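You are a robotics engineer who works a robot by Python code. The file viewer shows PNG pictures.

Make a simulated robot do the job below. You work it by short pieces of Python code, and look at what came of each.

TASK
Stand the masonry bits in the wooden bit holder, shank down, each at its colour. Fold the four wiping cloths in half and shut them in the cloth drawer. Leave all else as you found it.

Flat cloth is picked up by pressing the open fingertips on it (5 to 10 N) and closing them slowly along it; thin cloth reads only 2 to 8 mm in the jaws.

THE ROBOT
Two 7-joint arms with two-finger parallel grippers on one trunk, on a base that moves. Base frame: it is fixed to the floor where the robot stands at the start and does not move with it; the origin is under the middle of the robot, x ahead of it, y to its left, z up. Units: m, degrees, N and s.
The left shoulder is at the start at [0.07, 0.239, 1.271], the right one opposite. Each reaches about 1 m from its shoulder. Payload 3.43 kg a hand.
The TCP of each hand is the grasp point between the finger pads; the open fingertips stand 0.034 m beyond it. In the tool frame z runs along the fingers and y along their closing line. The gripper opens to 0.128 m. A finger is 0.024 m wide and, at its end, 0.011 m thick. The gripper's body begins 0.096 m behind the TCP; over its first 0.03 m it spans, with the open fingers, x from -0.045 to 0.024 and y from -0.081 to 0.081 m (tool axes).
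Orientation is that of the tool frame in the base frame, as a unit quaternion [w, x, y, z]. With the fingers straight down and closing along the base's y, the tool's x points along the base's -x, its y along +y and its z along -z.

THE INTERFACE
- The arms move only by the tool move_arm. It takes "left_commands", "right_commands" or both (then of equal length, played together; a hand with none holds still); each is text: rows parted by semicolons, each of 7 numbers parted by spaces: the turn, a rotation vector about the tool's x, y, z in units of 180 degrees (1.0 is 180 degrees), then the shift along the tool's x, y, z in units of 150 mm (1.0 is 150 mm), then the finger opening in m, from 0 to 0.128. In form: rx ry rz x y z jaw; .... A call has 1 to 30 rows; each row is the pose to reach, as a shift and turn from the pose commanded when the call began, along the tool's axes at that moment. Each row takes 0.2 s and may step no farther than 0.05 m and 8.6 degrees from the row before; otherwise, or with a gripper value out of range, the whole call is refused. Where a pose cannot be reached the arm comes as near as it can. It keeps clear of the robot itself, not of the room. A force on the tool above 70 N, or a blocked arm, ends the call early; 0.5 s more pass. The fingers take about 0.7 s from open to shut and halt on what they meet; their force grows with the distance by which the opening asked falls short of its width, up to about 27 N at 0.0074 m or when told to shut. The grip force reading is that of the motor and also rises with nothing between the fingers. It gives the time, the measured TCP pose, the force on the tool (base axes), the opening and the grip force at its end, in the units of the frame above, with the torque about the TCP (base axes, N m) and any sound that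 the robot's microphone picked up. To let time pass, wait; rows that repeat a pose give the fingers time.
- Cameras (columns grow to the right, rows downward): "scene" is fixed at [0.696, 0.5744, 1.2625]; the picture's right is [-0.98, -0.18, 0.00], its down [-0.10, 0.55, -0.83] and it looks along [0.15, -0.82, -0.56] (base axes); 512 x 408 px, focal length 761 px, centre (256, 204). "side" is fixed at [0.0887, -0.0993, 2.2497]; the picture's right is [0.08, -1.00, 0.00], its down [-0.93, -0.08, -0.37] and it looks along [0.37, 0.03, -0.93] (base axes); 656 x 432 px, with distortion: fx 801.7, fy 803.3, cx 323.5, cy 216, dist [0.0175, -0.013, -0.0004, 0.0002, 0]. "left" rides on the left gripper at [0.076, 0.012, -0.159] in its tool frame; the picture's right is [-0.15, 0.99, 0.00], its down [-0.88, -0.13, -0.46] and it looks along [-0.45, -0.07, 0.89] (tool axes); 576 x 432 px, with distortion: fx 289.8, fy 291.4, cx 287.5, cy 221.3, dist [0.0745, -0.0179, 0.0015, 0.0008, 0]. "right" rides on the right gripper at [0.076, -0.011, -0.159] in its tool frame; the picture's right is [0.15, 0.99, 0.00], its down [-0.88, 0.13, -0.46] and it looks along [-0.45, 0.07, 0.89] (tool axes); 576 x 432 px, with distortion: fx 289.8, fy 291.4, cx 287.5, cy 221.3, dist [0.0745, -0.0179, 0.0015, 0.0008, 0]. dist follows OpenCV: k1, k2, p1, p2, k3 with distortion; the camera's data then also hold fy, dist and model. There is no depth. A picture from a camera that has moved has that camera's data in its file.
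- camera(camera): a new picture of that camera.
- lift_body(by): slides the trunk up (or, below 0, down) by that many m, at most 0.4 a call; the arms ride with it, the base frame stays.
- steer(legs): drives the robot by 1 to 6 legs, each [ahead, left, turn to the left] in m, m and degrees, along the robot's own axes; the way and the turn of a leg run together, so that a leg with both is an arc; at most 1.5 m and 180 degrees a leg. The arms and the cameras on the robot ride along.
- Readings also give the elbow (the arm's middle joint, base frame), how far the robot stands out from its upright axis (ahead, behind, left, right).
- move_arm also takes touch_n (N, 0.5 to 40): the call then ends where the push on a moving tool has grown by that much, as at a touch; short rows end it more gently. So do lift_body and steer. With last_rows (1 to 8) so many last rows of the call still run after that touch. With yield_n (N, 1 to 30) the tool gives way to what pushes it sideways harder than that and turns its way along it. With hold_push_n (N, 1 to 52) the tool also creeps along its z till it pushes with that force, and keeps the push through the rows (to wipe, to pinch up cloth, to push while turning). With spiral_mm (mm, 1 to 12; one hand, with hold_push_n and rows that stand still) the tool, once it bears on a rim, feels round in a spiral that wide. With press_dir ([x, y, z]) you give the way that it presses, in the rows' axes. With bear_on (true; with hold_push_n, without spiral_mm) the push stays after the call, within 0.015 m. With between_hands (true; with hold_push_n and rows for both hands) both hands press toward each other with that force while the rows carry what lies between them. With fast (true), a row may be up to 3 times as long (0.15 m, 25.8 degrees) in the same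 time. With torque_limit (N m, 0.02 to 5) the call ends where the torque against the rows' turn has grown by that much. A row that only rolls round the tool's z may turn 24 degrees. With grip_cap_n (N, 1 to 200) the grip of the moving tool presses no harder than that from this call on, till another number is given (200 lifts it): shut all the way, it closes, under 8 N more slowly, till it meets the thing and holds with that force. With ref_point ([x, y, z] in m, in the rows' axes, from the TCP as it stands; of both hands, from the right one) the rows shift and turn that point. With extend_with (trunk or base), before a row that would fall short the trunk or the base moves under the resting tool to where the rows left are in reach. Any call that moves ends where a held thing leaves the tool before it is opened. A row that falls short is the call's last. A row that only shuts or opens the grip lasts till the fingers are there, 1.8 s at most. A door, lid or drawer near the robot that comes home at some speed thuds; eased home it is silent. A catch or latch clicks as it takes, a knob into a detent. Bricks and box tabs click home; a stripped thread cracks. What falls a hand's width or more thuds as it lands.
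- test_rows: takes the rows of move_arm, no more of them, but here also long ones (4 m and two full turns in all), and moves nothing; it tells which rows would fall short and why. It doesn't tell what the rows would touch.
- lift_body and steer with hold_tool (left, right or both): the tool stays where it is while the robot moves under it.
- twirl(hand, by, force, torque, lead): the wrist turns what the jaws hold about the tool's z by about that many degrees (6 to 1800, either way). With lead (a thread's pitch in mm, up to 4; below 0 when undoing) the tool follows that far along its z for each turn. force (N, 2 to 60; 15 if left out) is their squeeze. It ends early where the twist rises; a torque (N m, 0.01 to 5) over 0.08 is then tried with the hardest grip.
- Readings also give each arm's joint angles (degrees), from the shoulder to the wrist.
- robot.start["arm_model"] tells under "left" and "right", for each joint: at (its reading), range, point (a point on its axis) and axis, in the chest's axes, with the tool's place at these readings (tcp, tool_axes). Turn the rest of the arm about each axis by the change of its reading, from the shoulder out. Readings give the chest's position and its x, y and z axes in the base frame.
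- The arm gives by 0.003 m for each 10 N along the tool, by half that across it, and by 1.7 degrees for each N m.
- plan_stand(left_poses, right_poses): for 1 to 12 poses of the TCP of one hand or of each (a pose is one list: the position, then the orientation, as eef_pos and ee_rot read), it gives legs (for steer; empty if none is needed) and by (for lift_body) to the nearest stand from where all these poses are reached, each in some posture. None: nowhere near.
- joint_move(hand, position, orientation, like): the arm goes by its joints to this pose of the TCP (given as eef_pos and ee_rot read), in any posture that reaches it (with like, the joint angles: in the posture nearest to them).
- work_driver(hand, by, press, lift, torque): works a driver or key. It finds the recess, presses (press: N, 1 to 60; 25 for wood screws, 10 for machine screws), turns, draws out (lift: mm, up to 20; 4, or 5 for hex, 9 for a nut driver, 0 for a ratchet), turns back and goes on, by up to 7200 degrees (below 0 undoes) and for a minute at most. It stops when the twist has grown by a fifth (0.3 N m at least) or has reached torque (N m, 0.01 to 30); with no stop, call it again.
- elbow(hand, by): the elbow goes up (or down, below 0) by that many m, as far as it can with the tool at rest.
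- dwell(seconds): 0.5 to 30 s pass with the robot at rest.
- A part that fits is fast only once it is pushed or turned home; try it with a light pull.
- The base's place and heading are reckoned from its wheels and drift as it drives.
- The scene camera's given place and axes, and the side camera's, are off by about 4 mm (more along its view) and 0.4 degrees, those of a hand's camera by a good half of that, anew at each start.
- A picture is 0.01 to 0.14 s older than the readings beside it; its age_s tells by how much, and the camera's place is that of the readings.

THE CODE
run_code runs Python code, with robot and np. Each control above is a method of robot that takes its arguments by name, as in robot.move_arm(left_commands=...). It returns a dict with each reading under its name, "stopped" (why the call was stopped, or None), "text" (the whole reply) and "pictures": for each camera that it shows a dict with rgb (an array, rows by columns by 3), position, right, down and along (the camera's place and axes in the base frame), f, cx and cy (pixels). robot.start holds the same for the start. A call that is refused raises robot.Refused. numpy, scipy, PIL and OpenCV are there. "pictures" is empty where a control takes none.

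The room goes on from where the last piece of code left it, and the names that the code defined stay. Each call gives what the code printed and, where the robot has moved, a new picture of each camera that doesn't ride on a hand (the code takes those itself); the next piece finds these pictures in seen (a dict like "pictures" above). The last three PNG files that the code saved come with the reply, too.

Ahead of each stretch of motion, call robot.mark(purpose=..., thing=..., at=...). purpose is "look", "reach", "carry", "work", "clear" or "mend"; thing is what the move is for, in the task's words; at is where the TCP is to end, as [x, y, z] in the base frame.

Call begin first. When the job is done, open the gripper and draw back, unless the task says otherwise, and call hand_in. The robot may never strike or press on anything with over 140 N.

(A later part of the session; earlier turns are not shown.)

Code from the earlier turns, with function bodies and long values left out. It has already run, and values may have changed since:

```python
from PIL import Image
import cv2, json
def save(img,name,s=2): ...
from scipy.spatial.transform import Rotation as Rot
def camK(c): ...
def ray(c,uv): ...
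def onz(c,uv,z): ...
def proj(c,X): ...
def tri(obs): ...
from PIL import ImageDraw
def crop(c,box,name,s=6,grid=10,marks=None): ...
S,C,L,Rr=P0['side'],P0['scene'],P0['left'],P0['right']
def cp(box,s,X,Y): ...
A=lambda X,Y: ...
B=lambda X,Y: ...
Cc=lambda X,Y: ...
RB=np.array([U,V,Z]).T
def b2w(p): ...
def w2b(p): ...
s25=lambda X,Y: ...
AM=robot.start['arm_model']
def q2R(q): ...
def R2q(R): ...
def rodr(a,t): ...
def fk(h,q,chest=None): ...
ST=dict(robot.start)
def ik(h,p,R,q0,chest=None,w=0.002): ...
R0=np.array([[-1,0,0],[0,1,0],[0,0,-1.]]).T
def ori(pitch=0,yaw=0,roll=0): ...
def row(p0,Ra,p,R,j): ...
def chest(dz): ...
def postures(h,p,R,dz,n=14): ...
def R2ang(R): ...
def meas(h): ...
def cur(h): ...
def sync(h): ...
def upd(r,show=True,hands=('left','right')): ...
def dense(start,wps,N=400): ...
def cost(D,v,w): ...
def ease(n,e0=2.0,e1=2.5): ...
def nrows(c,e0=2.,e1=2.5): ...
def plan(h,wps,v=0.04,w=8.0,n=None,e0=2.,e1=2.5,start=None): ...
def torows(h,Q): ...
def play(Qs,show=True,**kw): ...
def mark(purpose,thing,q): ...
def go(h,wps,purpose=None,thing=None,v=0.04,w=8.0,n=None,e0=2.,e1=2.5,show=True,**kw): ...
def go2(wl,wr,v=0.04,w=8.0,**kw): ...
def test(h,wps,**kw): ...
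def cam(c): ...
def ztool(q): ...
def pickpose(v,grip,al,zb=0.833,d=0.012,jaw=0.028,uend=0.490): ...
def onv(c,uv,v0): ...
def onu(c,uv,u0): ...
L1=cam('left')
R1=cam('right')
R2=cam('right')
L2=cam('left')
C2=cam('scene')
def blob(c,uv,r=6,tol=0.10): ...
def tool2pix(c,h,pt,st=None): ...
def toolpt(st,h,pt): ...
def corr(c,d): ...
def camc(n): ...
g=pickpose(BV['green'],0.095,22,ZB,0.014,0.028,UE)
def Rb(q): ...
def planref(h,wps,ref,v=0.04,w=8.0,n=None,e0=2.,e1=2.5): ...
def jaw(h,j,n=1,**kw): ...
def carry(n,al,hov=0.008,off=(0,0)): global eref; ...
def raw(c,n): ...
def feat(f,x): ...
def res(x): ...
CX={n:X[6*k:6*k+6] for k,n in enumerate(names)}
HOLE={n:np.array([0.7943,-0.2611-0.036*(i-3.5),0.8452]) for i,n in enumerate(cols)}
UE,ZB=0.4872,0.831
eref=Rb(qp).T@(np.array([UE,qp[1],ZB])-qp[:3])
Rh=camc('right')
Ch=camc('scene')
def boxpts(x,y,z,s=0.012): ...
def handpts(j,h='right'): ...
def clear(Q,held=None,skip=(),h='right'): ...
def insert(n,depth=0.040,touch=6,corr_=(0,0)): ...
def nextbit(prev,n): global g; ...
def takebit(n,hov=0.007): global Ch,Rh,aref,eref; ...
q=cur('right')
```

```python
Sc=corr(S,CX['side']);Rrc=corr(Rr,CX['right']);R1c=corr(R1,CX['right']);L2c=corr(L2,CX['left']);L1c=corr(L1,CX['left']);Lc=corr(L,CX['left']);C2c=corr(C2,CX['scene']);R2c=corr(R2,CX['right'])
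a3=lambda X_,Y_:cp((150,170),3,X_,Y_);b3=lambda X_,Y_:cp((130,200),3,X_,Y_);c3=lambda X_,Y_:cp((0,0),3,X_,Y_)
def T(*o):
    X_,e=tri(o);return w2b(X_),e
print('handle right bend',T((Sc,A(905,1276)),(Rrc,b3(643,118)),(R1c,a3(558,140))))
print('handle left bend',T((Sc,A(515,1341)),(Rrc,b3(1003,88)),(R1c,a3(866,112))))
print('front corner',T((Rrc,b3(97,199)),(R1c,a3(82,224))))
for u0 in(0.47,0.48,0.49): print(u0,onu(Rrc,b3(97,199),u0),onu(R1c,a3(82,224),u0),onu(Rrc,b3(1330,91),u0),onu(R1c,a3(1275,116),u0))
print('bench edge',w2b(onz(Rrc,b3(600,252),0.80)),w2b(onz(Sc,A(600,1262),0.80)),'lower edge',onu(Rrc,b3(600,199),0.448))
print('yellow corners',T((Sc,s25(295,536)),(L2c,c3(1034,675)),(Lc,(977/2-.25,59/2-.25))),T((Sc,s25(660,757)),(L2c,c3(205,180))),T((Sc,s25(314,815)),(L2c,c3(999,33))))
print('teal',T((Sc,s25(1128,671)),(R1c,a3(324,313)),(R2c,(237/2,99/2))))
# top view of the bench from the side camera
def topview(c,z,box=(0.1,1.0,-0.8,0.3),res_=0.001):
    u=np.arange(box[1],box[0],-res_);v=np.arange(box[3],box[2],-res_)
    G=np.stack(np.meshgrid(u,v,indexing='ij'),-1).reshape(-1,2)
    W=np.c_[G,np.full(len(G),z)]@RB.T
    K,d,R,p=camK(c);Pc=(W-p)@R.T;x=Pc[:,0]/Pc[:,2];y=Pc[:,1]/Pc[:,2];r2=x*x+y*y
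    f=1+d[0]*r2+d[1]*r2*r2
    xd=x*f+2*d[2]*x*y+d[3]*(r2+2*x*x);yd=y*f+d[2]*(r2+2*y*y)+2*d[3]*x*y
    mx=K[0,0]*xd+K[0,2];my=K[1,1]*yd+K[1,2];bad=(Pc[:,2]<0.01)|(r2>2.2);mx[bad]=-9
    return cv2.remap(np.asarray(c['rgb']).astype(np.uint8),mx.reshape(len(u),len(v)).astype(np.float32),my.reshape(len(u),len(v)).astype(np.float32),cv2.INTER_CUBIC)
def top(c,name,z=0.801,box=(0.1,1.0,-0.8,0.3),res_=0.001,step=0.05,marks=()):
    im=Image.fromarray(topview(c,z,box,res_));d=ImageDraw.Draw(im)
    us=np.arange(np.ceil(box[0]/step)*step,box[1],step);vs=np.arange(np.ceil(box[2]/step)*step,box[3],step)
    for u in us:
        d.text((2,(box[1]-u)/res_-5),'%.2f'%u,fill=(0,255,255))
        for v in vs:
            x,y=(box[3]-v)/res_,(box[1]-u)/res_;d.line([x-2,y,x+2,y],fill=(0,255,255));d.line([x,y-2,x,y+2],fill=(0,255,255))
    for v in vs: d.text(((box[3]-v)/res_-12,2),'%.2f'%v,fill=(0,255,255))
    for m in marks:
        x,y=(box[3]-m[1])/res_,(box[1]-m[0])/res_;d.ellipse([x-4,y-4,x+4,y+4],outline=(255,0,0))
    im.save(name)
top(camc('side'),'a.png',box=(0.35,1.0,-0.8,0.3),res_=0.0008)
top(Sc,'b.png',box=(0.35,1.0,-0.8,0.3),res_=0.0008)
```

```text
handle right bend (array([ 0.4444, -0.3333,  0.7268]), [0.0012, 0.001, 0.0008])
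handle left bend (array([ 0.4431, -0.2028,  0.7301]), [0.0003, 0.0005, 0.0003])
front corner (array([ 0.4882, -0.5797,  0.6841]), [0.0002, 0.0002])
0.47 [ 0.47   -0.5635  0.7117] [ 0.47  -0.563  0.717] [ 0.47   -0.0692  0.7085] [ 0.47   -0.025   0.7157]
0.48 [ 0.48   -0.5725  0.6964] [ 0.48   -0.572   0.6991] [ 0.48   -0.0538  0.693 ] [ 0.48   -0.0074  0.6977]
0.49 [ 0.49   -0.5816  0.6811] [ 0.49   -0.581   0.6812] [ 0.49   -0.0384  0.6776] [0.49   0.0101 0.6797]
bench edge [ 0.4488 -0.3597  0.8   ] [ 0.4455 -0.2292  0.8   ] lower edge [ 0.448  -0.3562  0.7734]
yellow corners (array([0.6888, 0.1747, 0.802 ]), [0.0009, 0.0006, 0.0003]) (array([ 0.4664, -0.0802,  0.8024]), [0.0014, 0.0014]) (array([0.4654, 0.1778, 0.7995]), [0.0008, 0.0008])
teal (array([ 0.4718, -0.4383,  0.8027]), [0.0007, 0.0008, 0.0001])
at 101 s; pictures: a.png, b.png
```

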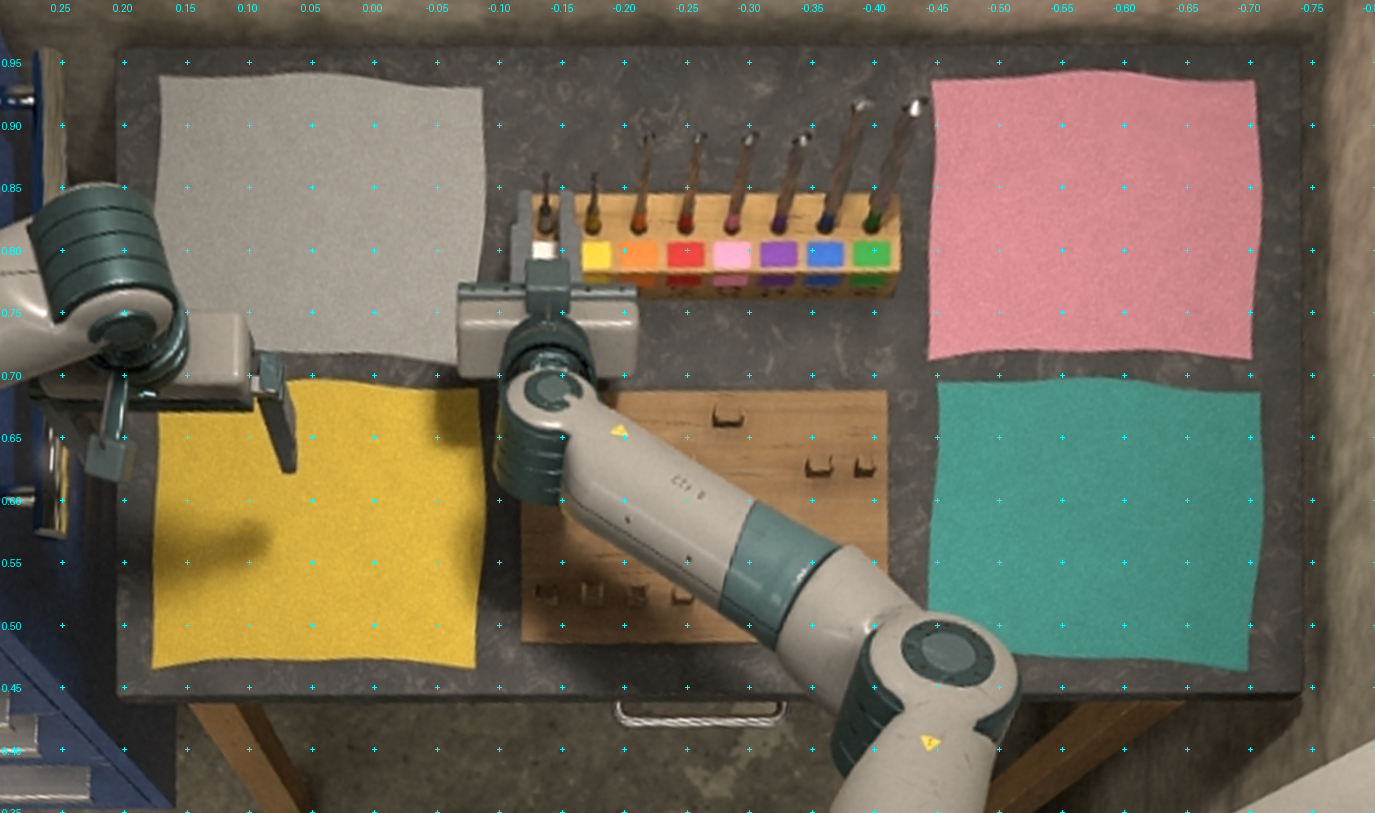

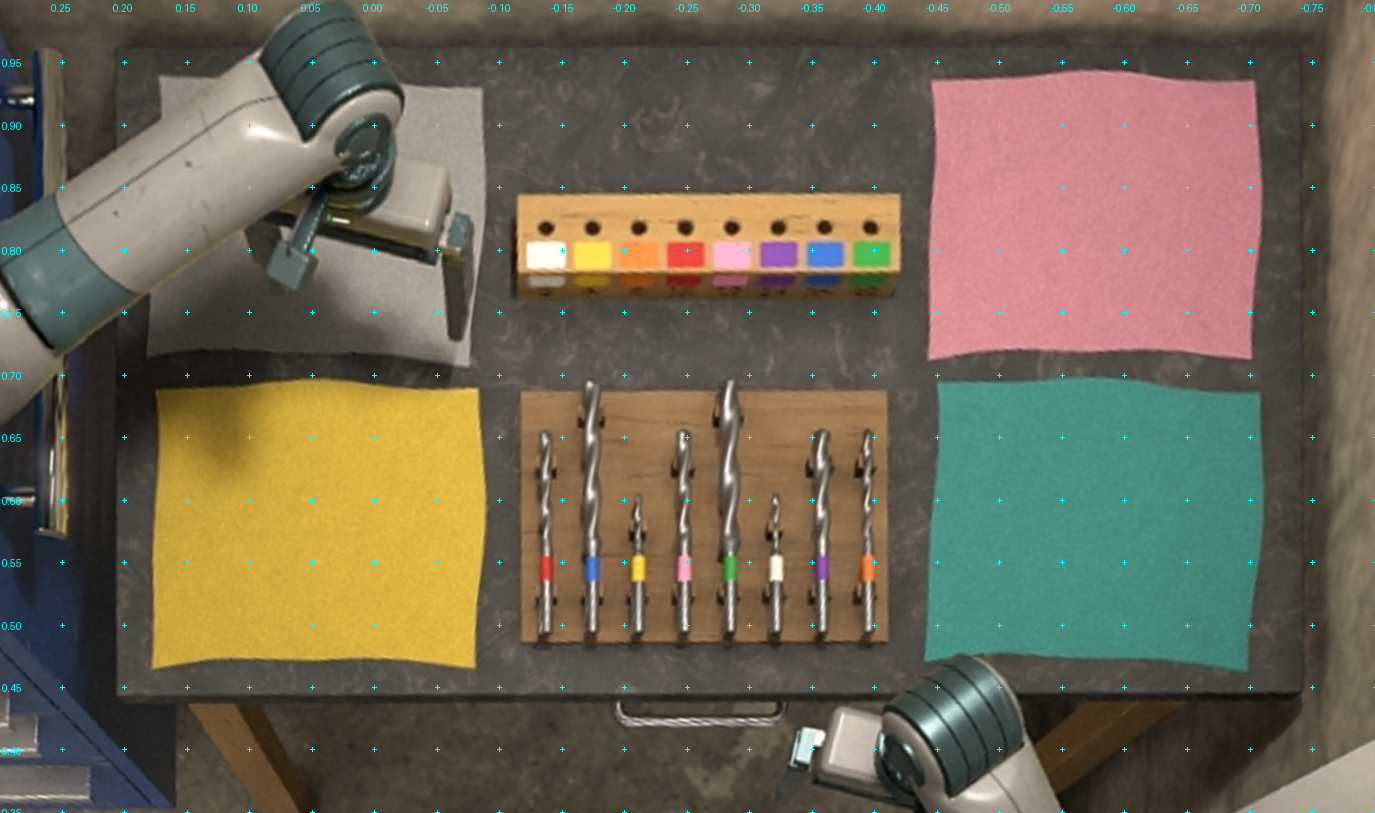

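```python
def ori(pitch=0,yaw=0,roll=0):
    return RB@Rot.from_euler('XYZ',[roll,-pitch,yaw],degrees=True).as_matrix()@R0
def R2ang(R):
    r,p,y=Rot.from_matrix(RB.T@R@R0.T).as_euler('XYZ',degrees=True); return np.array([-p,y,r])
def jac(h,q,ch):
    m=AM[h];R=np.eye(3);t=np.zeros(3);pts=[];ax=[]
    for i in range(7):
        p=np.array(m['point'][i]);pts.append(R@p+t);ax.append(R@np.array(m['axis'][i]))
        Ri=rodr(m['axis'][i],np.radians(q[i]-m['at'][i]));t=t+R@(p-Ri@p);R=R@Ri
    tcp=R@np.array(m['tcp'])+t;Rt=R@np.array(m['tool_axes']).T;c,cR=ch
    J=np.array([np.r_[cR@np.cross(a,tcp-p),cR@a] for a,p in zip(ax,pts)]).T
    return cR@tcp+c,cR@Rt,J,[cR@p+c for p in pts]
def simarm(h,Q,q0=None,zc=None,ch=None):
    q=np.array(ST[h+'_joint angles'] if q0 is None else q0,float);rg=np.array(AM[h]['range'],float)
    if ch is None:
        c=np.array(ST['chest position'])+np.array(ST['chest axes'][0])*0.003;ch=(np.r_[c[:2],c[2] if zc is None else zc],np.array(ST['chest axes']).T)
    out=[]
    for w in Q:
        pt,Rt=b2w(w[:3]),ori(*w[3:6])
        for it in range(25):
            p,R,J,pts=jac(h,q,ch);e=np.r_[pt-p,Rot.from_matrix(Rt@R.T).as_rotvec()]
            if np.linalg.norm(e)<1e-4: break
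            Wt=np.ones(7)
            for _ in range(3):
                dq=np.degrees(Wt*(J.T@np.linalg.solve((J*Wt)@J.T+1e-5*np.eye(6),e*min(1,0.06/np.linalg.norm(e)))))
                bad=((q+dq>rg[:,1])|(q+dq<rg[:,0]))&(Wt>0.5)
                if not bad.any(): break
                Wt[bad]=1e-4
            q=np.clip(q+dq,rg[:,0],rg[:,1])
        out.append((q.copy(),w2b(pts[3]),w2b(pts[5]),np.linalg.norm(e[:3])))
    return out
def showsim(o,k=3):
    for i,(q,e,w,er) in enumerate(o):
        if i%k==0 or i==len(o)-1: print('  ',i,q.round(0),'elb',e.round(3),'wr',w.round(3),'err %.3f'%er)
# check on the recorded first carry
st=np.array([0.5917,-0.2808,0.8511,-21.8,0,0,0])
Qt=plan('right',[[0.6,-0.281,0.92,-18,0,0,0],[0.69,-0.33,1.0,25,0,0,0],[0.76,-0.388,1.0,66,0,0,0],[0.7792,-0.3878,0.9565,68.2,0,0,0]],start=st)
showsim(simarm('right',Qt,[63.7,11.4,-77.8,52.6,75.0,-98.9,25.9]),20)
print('real [47.8, 30.6, -61.8, 79.6, 2.5, -31.4, 57.9]')
def tippose(tip,pitch,yaw,roll,j,back=0.034):
    q=np.array([*tip,pitch,yaw,roll,j],float);q[:3]-=back*ztool(q);return q
for zc in (1.33,1.45):
  for yaw in (90,-90):
    hp=tippose([0.444,-0.268,0.728],60,yaw,0,0.032,0.018)
    w1=[[0.70,-0.135,0.92,60,0,0,0.02],[0.45,-0.2,0.95,60,yaw*.7,0,0.03],[0.33,-0.268,0.86,60,yaw,0,0.032],hp-np.r_[0.06*ztool(hp),0,0,0,0],hp]
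    Q1=plan('right',w1);Q2=plan('right',[hp-[0.25,0,0,0,0,0,0]],start=hp)
    print(zc,yaw);showsim(simarm('right',np.vstack([Q1,Q2]),zc=zc),4)
```

```text
0 [ 64.  12. -77.  55.  75. -99.  27.] elb [ 0.37  -0.405  1.154] wr [ 0.677 -0.281  1.088] err 0.000
   13 [ 47.  30. -61.  79.   3. -31.  56.] elb [ 0.246 -0.508  1.082] wr [ 0.56  -0.388  1.044] err 0.000
real [47.8, 30.6, -61.8, 79.6, 2.5, -31.4, 57.9]
1.33 90
   0 [ 58.  10. -91.  75.  -3. -53.  85.] elb [ 0.349 -0.382  1.101] wr [ 0.559 -0.135  1.003] err 0.000
   4 [  61.   23. -101.  109.   -5.  -74.   72.] elb [ 0.318 -0.47   1.127] wr [ 0.415 -0.157  1.047] err 0.000
   8 [  65.   29. -117.  130.  -12.  -89.   52.] elb [ 0.299 -0.515  1.155] wr [ 0.287 -0.192  1.056] err 0.000
   12 [  63.   34. -140.  135.  -31.  -97.   35.] elb [ 0.26  -0.541  1.14 ] wr [ 0.164 -0.247  1.003] err 0.000
   16 [  57.   29. -143.  111.  -33.  -85.   40.] elb [ 0.263 -0.51   1.101] wr [ 0.196 -0.268  0.874] err 0.000
   20 [  54.   28. -143.  109.  -35.  -86.   42.] elb [ 0.253 -0.504  1.085] wr [ 0.179 -0.268  0.855] err 0.000
   24 [  42.   33. -146.  114.  -48.  -98.   38.] elb [ 0.174 -0.518  1.039] wr [ 0.039 -0.268  0.855] err 0.000
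   27 [  34.   36. -146.  114.  -55. -102.   36.] elb [ 0.126 -0.521  1.02 ] wr [-0.026 -0.268  0.855] err 0.000
1.33 -90
   0 [ 58.  10. -91.  75.  -3. -52.  85.] elb [ 0.349 -0.382  1.101] wr [ 0.559 -0.135  1.003] err 0.000
   4 [ 48.  23. -85. 109.  -8. -72.  99.] elb [ 0.27  -0.462  1.063] wr [ 0.415 -0.157  1.047] err 0.000
   8 [ 31.  33. -77. 130. -17. -79. 122.] elb [ 0.155 -0.5    1.014] wr [ 0.287 -0.192  1.056] err 0.000
   12 [  9.  46. -71. 135. -34. -68. 155.] elb [-0.003 -0.541  1.017] wr [ 0.164 -0.247  1.003] err 0.000
   16 [  2.  40. -63. 111. -42. -47. 171.] elb [-0.024 -0.5    0.985] wr [ 0.196 -0.268  0.874] err 0.000
   20 [ -2.  38. -59. 109. -46. -44. 172.] elb [-0.049 -0.485  0.978] wr [ 0.179 -0.268  0.855] err 0.000
   24 [-33.  34. -36. 114. -63. -29. 172.] elb [-0.217 -0.423  1.012] wr [ 0.039 -0.268  0.855] err 0.000
   27 [-50.  20. -15. 114. -76.  -8. 172.] elb [-0.303 -0.312  1.045] wr [-0.026 -0.268  0.855] err 0.000
1.45 90
   0 [ 49.   3. -92.  52. -17. -38.  95.] elb [ 0.327 -0.318  1.167] wr [ 0.559 -0.135  1.003] err 0.000
   4 [  50.   20. -102.   93.  -17.  -63.   78.] elb [ 0.286 -0.439  1.181] wr [ 0.415 -0.157  1.047] err 0.000
   8 [  53.   28. -117.  113.  -24.  -78.   56.] elb [ 0.26  -0.495  1.203] wr [ 0.287 -0.192  1.056] err 0.000
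   12 [  50.   33. -135.  115.  -38.  -86.   40.] elb [ 0.219 -0.522  1.193] wr [ 0.164 -0.247  1.003] err 0.000
   16 [  44.   25. -136.   86.  -39.  -74.   47.] elb [ 0.22  -0.468  1.146] wr [ 0.196 -0.268  0.874] err 0.000
   20 [  41.   24. -137.   83.  -41.  -75.   49.] elb [ 0.209 -0.459  1.133] wr [ 0.179 -0.268  0.855] err 0.000
   24 [  32.   28. -141.   89.  -48.  -87.   49.] elb [ 0.142 -0.47   1.107] wr [ 0.039 -0.268  0.855] err 0.000
   27 [  26.   29. -142.   88.  -52.  -93.   49.] elb [ 0.106 -0.468  1.094] wr [-0.026 -0.268  0.855] err 0.000
1.45 -90
   0 [ 49.   3. -91.  52. -17. -38.  96.] elb [ 0.326 -0.318  1.167] wr [ 0.559 -0.135  1.003] err 0.000
   4 [ 39.  20. -85.  93. -20. -59. 105.] elb [ 0.234 -0.429  1.132] wr [ 0.415 -0.157  1.047] err 0.000
   8 [ 22.  31. -76. 113. -29. -63. 129.] elb [ 0.108 -0.475  1.099] wr [ 0.287 -0.192  1.056] err 0.000
   12 [  1.  41. -67. 115. -45. -53. 164.] elb [-0.034 -0.502  1.107] wr [ 0.164 -0.247  1.003] err 0.000
   16 [-12.  21. -36.  86. -61. -19. 171.] elb [-0.078 -0.366  1.047] wr [ 0.196 -0.268  0.874] err 0.000
   20 [-16.  15. -26.  83. -70. -10. 172.] elb [-0.098 -0.321  1.042] wr [ 0.179 -0.268  0.855] err 0.000
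   24 [-35.  -3.   5.  89. -75.  19. 155.] elb [-0.195 -0.178  1.081] wr [ 0.039 -0.268  0.855] err 0.000
   27 [-40.  -6.  12.  88. -69.  27. 146.] elb [-0.223 -0.151  1.104] wr [-0.026 -0.268  0.855] err 0.000
at 101 s; pictures: none, as the robot has not moved
```

```python
def solid_clear(Q,h='right',drawer=0.0):
    # smallest distance of the hand from bench top, rack and holder
    boxes={'bench':((0.446,0.966),(-0.742,0.206),(0.772,0.801)),'rack':((0.485,0.69),(-0.41,-0.115),(0.8,0.836)),'holder':((0.763,0.827),(-0.413,-0.11),(0.8,0.846)),'wall':((0,1),(-0.9,-0.755),(0,2)),'door':((-1,0.335),(-0.9,-0.62),(0,2)),'cab':((0.49,1),(0.225,0.8),(0,0.90))}
    Qd=np.array([np.interp(np.arange(0,len(Q)-.99,.34),np.arange(len(Q)),np.array(Q)[:,i]) for i in range(7)]).T
    o={}
    for k,q in enumerate(Qd):
        W=q[:3]+handpts(q[6],h)@Rb(q).T
        for n,b in boxes.items():
            b=np.array(b);d=np.linalg.norm(np.maximum(0,np.maximum(b[:,0]-W,W-b[:,1])),axis=1).min()
            if d<o.get(n,(9,))[0]: o[n]=(round(float(d),3),round(k*.34,1))
    return o
hp=tippose([0.444,-0.268,0.728],62,90,0,0.032,0.018)
pre=hp-np.r_[0.06*ztool(hp),0,0,0,0];print(hp,pre)
w1=[[0.71,-0.135,0.90,60,0,0,0.02],[0.56,-0.16,0.905,55,35,0,0.03],[0.39,-0.22,0.89,55,75,0,0.032],[0.36,-0.268,0.80,62,90,0,0.032],pre]
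Q1=plan('right',w1);print(len(Q1),solid_clear(Q1),clear(Q1[2:]))
showsim(simarm('right',Q1),2)
print(robot.test_rows(right_commands=torows('right',Q1))['text'])
```

```text
[ 0.4281 -0.268   0.7365 62.     90.      0.      0.032 ] [ 0.3751 -0.268   0.7646 62.     90.      0.      0.032 ]
16 {'bench': (0.028, 15.0), 'rack': (0.018, 8.2), 'holder': (0.009, 0.0), 'wall': (0.377, 14.3), 'door': (0.242, 14.3), 'cab': (0.28, 0.0)} (np.float64(0.0613), 'yellow', 0.0)
   0 [ 57.  10. -92.  75.  -3. -52.  85.] elb [ 0.348 -0.382  1.1  ] wr [ 0.557 -0.135  1.   ] err 0.000
   2 [ 58.  17. -95.  93.  -3. -64.  81.] elb [ 0.329 -0.428  1.105] wr [ 0.486 -0.14   1.02 ] err 0.000
   4 [  60.   22. -102.  107.   -3.  -73.   71.] elb [ 0.319 -0.462  1.121] wr [ 0.417 -0.151  1.032] err 0.000
   6 [  62.   25. -110.  118.   -5.  -80.   62.] elb [ 0.31  -0.487  1.136] wr [ 0.353 -0.167  1.036] err 0.000
   8 [  64.   28. -119.  127.  -10.  -86.   52.] elb [ 0.299 -0.507  1.145] wr [ 0.286 -0.188  1.033] err 0.000
   10 [  64.   30. -130.  132.  -18.  -92.   43.] elb [ 0.284 -0.522  1.143] wr [ 0.22  -0.215  1.017] err 0.000
   12 [  60.   32. -141.  127.  -32.  -94.   37.] elb [ 0.262 -0.528  1.123] wr [ 0.169 -0.249  0.956] err 0.000
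   14 [  56.   30. -144.  115.  -37.  -91.   40.] elb [ 0.253 -0.515  1.097] wr [ 0.164 -0.268  0.885] err 0.000
   15 [  56.   29. -144.  113.  -37.  -90.   40.] elb [ 0.253 -0.512  1.093] wr [ 0.167 -0.268  0.875] err 0.000
every row is in reach
at 101 s; pictures: scene, side
```

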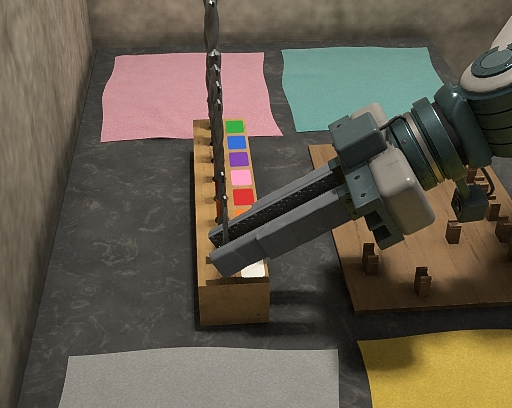

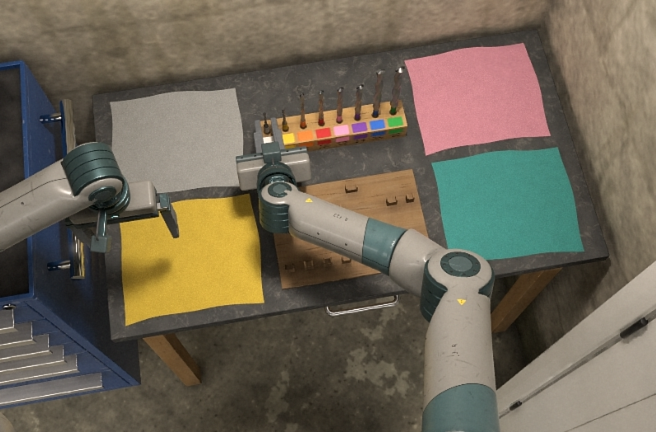

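```python
go('right',[[0.71,-0.135,0.90,60,0,0,0.02],[0.60,-0.155,0.92,56,22,0,0.032]],'clear','white masonry bit')
mark('reach','cloth drawer',pre)
r=upd(robot.lift_body(by=0.10,hold_tool='both'));sync('left');sync('right')
w1=[[0.50,-0.18,0.92,55,48,0,0.032],[0.385,-0.225,0.895,55,78,0,0.032],[0.36,-0.268,0.80,62,90,0,0.032],pre]
Q1=plan('right',w1);print(len(Q1),solid_clear(Q1));o=simarm('right',Q1);showsim(o,4)
t=robot.test_rows(right_commands=torows('right',Q1))['text'];print(t)
assert 'every row' in t and min(e[1] for _,e,_,_ in o)>-0.53
play({'right':Q1})
Rd=camc('right');save(Rd['rgb'],'right.png',2)
```

```text
t 102.5 stopped None chest z 1.3308 []
  right [ 0.6    -0.1558  0.9201 56.0413 22.3025  0.6952  0.0317] F [-0.7 -0.1  1.1] grip 0.1 elb [ 0.312 -0.474  1.129] q [61.1, 23.4, -101.3, 111.6, -1.0, -75.3, 70.6]
t 104.5 stopped None chest z 1.4302 []
  left [ 0.5799  0.121   0.9751 -0.1285 -0.2861 -0.0987  0.1281] F [ 0.5 -0.9  1. ] grip 0.1 elb [0.435 0.429 1.219] q [46.3, 45.5, -64.1, 108.4, 59.9, -91.7, 69.8]
  right [ 0.5999 -0.1555  0.9189 55.872  22.4082  0.7416  0.0317] F [-1.5  0.5  0.8] grip 0.0 elb [ 0.291 -0.451  1.18 ] q [53.5, 20.9, -104.3, 98.6, -10.2, -66.7, 75.7]
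12 {'bench': (0.029, 10.9), 'rack': (0.033, 4.1), 'holder': (0.153, 0.0), 'wall': (0.377, 10.2), 'door': (0.242, 10.2), 'cab': (0.301, 0.0)}
   0 [  54.   22. -106.  100.  -11.  -68.   74.] elb [ 0.293 -0.456  1.182] wr [ 0.392 -0.16   1.052] err 0.000
   4 [  56.   27. -122.  116.  -18.  -81.   54.] elb [ 0.275 -0.496  1.199] wr [ 0.273 -0.194  1.047] err 0.000
   8 [  51.   29. -140.  110.  -36.  -86.   43.] elb [ 0.239 -0.503  1.171] wr [ 0.167 -0.251  0.956] err 0.000
   11 [  46.   25. -141.   93.  -40.  -82.   48.] elb [ 0.226 -0.475  1.136] wr [ 0.167 -0.268  0.875] err 0.000
every row is in reach
t 108.2 stopped None chest z 1.4306 []
  right [ 0.3755 -0.2675  0.7647 62.0985 89.6529 -0.4967  0.0317] F [-2.   0.8  1.6] grip 0.1 elb [ 0.15  -0.504  1.116] q [35.4, 33.0, -121.7, 93.2, -48.4, -72.4, 36.2]
at 108 s; pictures: scene, side, right.png
```

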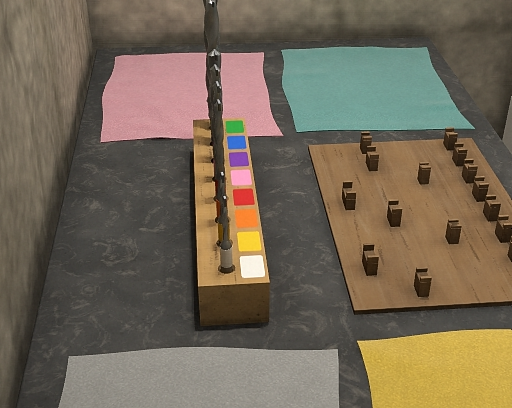

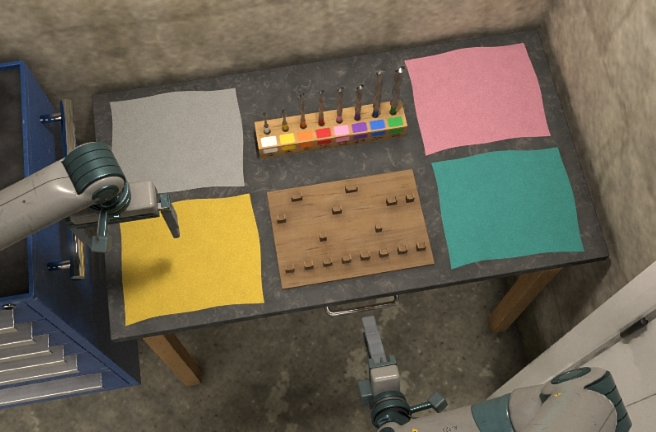

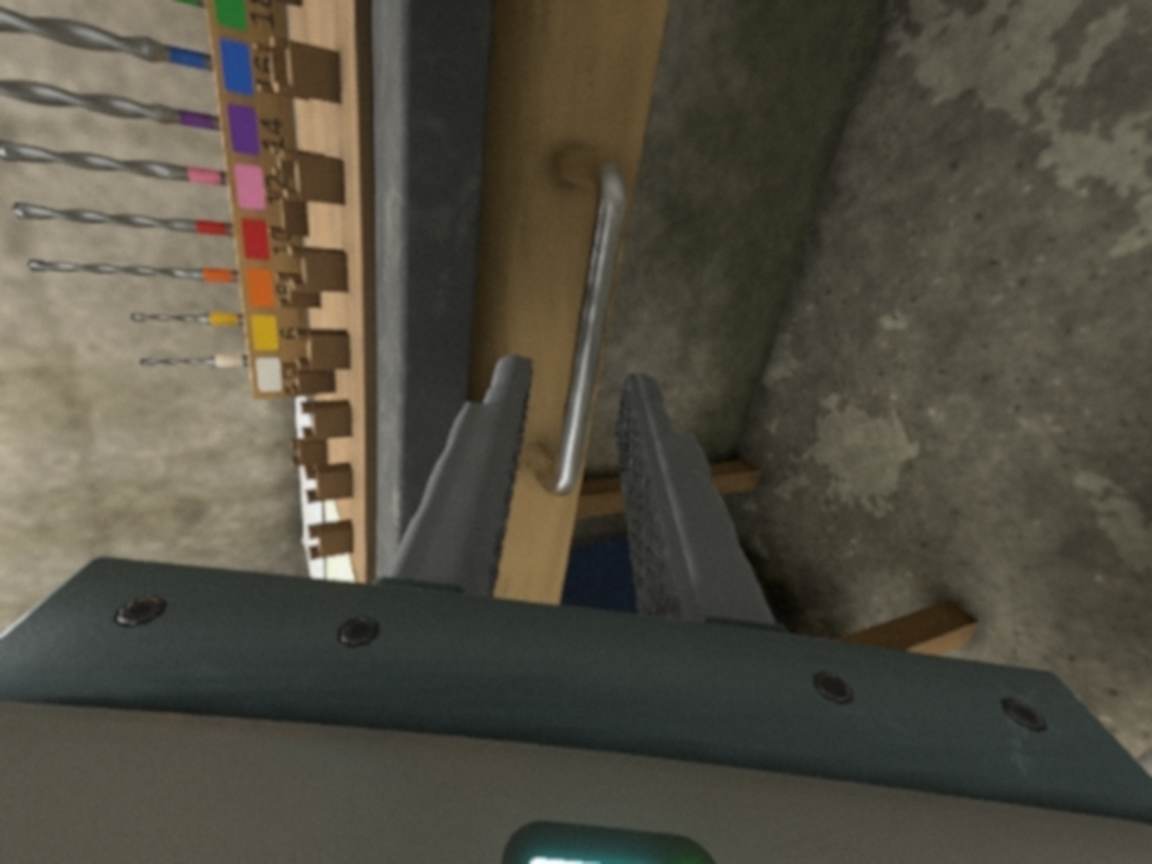

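```python
Sd=camc('side')
print(T((Sc,A(905,1276)),(Rrc,b3(643,118)),(R1c,a3(558,140)),(Rd,(611/2,180/2))))
print(T((Sc,A(515,1341)),(Rrc,b3(1003,88)),(R1c,a3(866,112)),(Rd,(564/2,485/2))))
# bar axis: planes through side and hand cameras
def barpt(c1,uv1,c2,uv2):
    o=[]
    for c,uv in((c1,uv1),(c2,uv2)):
        p,d=ray(c,uv);p=w2b(p);d=w2b(d);n=np.array([d[2],-d[0]]);o.append((n,n@p[[0,2]]))
    return np.linalg.solve([o[0][0],o[1][0]],[o[0][1],o[1][1]])
print('bar',barpt(Sc,A(710,1313),Rd,(589.5/2,330/2)),'front bottom',barpt(Rrc,b3(600,155),Rd,(638/2,170/2)))
crop(Rd,(240,60,340,260),'a.png',5,marks=[proj(Rd,b2w([0.444,v,0.728])) for v in(-0.32,-0.268,-0.21)])
```

```text
(array([ 0.4447, -0.3343,  0.7259]), [0.0019, 0.0014, 0.0004, 0.0029])
(array([ 0.4449, -0.202 ,  0.7254]), [0.0012, 0.0021, 0.0013, 0.0024])
bar [0.4425 0.7255] front bottom [0.4875 0.6861]
at 108 s; pictures: a.png
```

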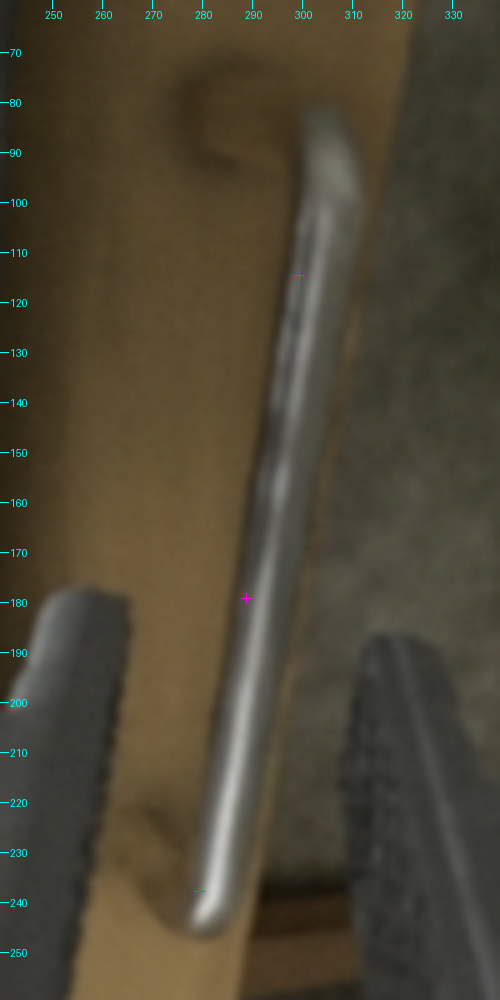

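```python
sync('right')
hp=tippose([0.4425,-0.268,0.7255],62,90,0,0.032,0.016)
go('right',[hp],'reach','cloth drawer',v=0.03)
jaw('right',0.0)
assert 0.005<ST['right_finger_gap']<0.016
q=cur('right');e=q.copy();e[0]-=0.20
Q=plan('right',[e],v=0.025,e0=3,e1=3);o=simarm('right',Q);showsim(o,4)
t=robot.test_rows(right_commands=torows('right',Q))['text'];print(t)
assert 'every row' in t
mark('work','cloth drawer',e);play({'right':Q})
Rd=camc('right');save(Rd['rgb'],'right.png',2);Sd=camc('side');top(Sd,'a.png',z=0.70,box=(0.1,0.6,-0.7,0.2),res_=0.0007)
```

```text
t 109.5 stopped None chest z 1.4298 []
  right [ 0.4288 -0.2675  0.7332 62.0985 89.6529 -0.4967  0.0317] F [-1.8  0.2  0.9] grip 0.1 elb [ 0.176 -0.476  1.107] q [36.9, 28.0, -120.8, 82.2, -46.4, -66.1, 40.7]
t 110.7 stopped None chest z 1.4297 []
  right [ 0.4281 -0.2676  0.7321 61.8441 90.1974 -0.0393  0.0118] F [-3.9  0.9 -1.4] grip 26.9 elb [ 0.176 -0.476  1.107] q [36.9, 28.1, -120.8, 82.2, -46.4, -65.8, 40.7]
   0 [  36.   28. -121.   83.  -47.  -66.   41.] elb [ 0.176 -0.478  1.107] wr [ 0.214 -0.268  0.844] err 0.000
   4 [  31.   32. -123.   88.  -52.  -73.   41.] elb [ 0.134 -0.491  1.098] wr [ 0.13  -0.268  0.844] err 0.000
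   8 [  25.   34. -126.   91.  -58.  -81.   41.] elb [ 0.087 -0.497  1.088] wr [ 0.037 -0.268  0.844] err 0.000
   10 [  23.   35. -127.   91.  -59.  -82.   42.] elb [ 0.078 -0.497  1.086] wr [ 0.02  -0.268  0.844] err 0.000
every row is in reach
t 113.4 stopped None chest z 1.4308 []
  right [ 0.2306 -0.2679  0.7322 62.0286 90.0472 -0.1535  0.0118] F [ 0.8  0.3 -3.8] grip 26.9 elb [ 0.062 -0.499  1.086] q [21.4, 35.8, -122.5, 90.7, -60.9, -79.7, 40.0]
at 113 s; pictures: scene, side, right.png, a.png
```

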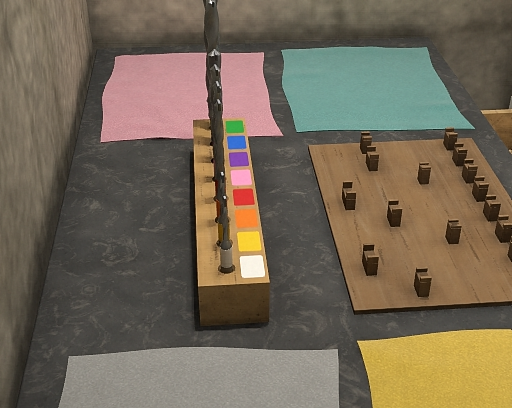

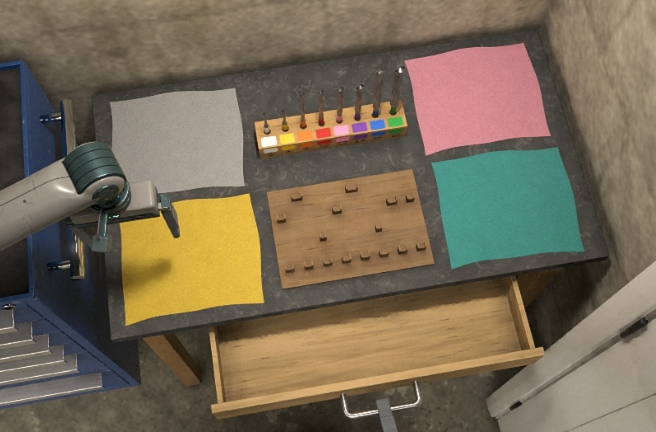

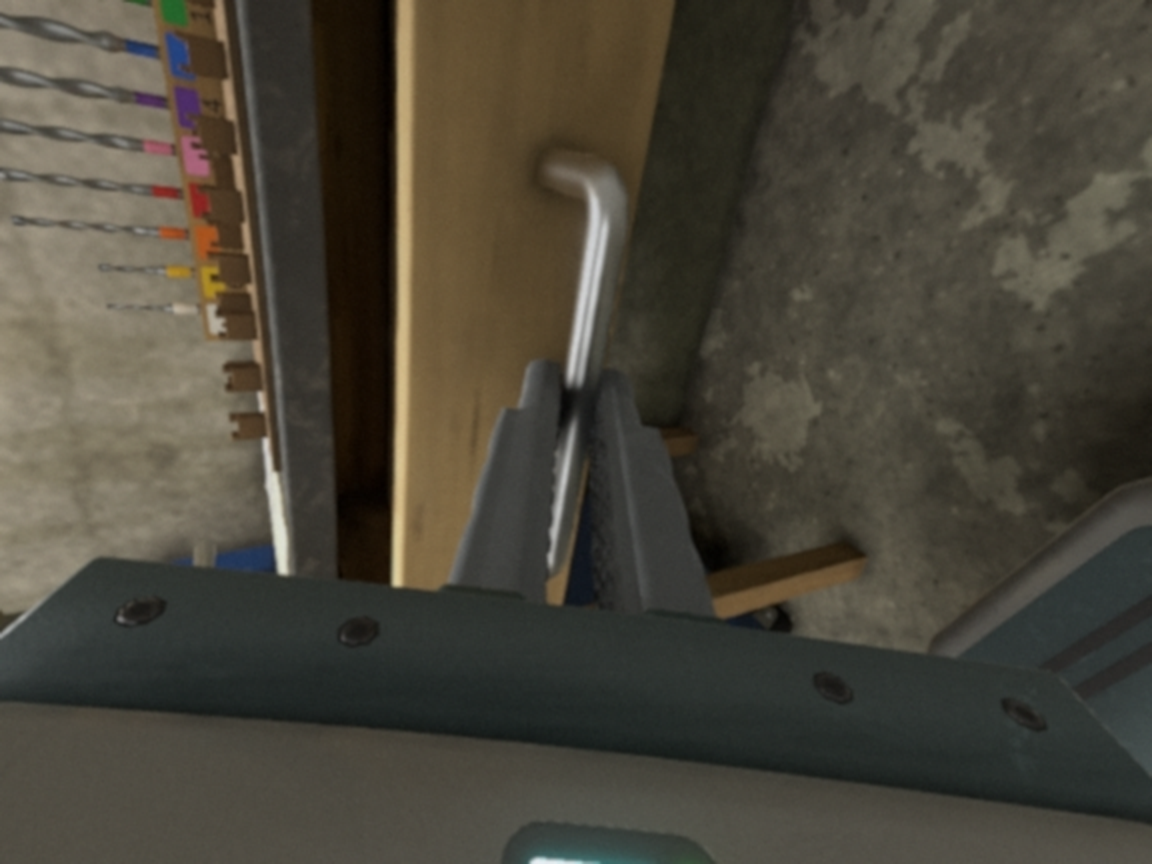

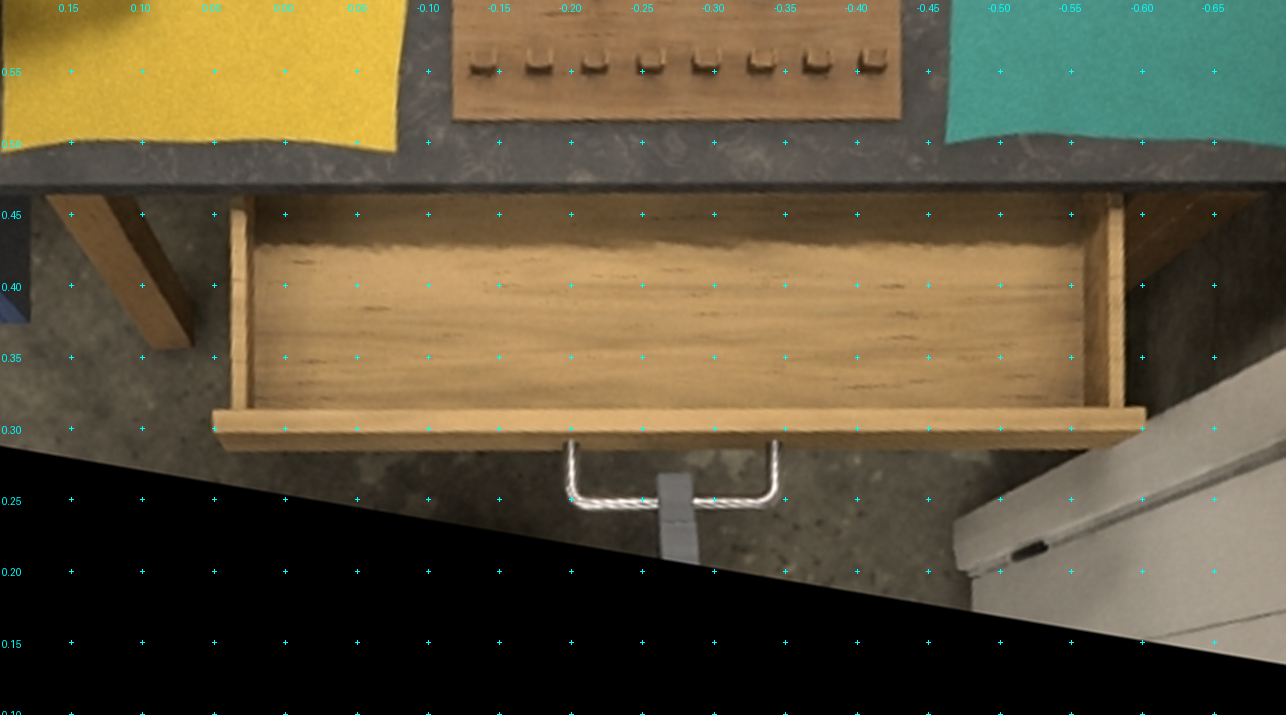

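```python
print('column foot',[w2b(onz(R2c,(435,8),z)) for z in(0.25,0.35)])
q=cur('right');e=q.copy();e[0]-=0.105
Q=plan('right',[e],v=0.015);o=simarm('right',Q);showsim(o,4)
t=robot.test_rows(right_commands=torows('right',Q))['text'];print(t)
assert 'every row' in t
mark('work','cloth drawer',e);play({'right':Q},touch_n=14)
Rd=camc('right');save(Rd['rgb'],'right.png',1.5);Sd=camc('side');top(Sd,'a.png',z=0.70,box=(0.1,0.6,-0.7,0.2),res_=0.0007)
```

```text
column foot [array([0.0248, 0.0813, 0.25  ]), array([0.091 , 0.0373, 0.35  ])]
   0 [  21.   36. -123.   91.  -61.  -80.   40.] elb [ 0.06  -0.5    1.086] wr [ 0.014 -0.268  0.844] err 0.000
   4 [  16.   37. -124.   90.  -65.  -84.   42.] elb [ 0.031 -0.497  1.081] wr [-0.043 -0.268  0.844] err 0.000
   8 [  13.   37. -126.   89.  -68.  -87.   43.] elb [ 0.008 -0.494  1.078] wr [-0.085 -0.268  0.844] err 0.000
every row is in reach
t 118.0 stopped None chest z 1.4306 []
  right [ 0.1282 -0.2681  0.7322 62.0286 90.0472 -0.1535  0.0118] F [ 5.3 -0.4  0.8] grip 27.4 elb [-0.005 -0.496  1.08 ] q [11.0, 38.0, -121.5, 89.0, -69.4, -84.9, 41.6]
at 118 s; pictures: scene, side, right.png, a.png
```

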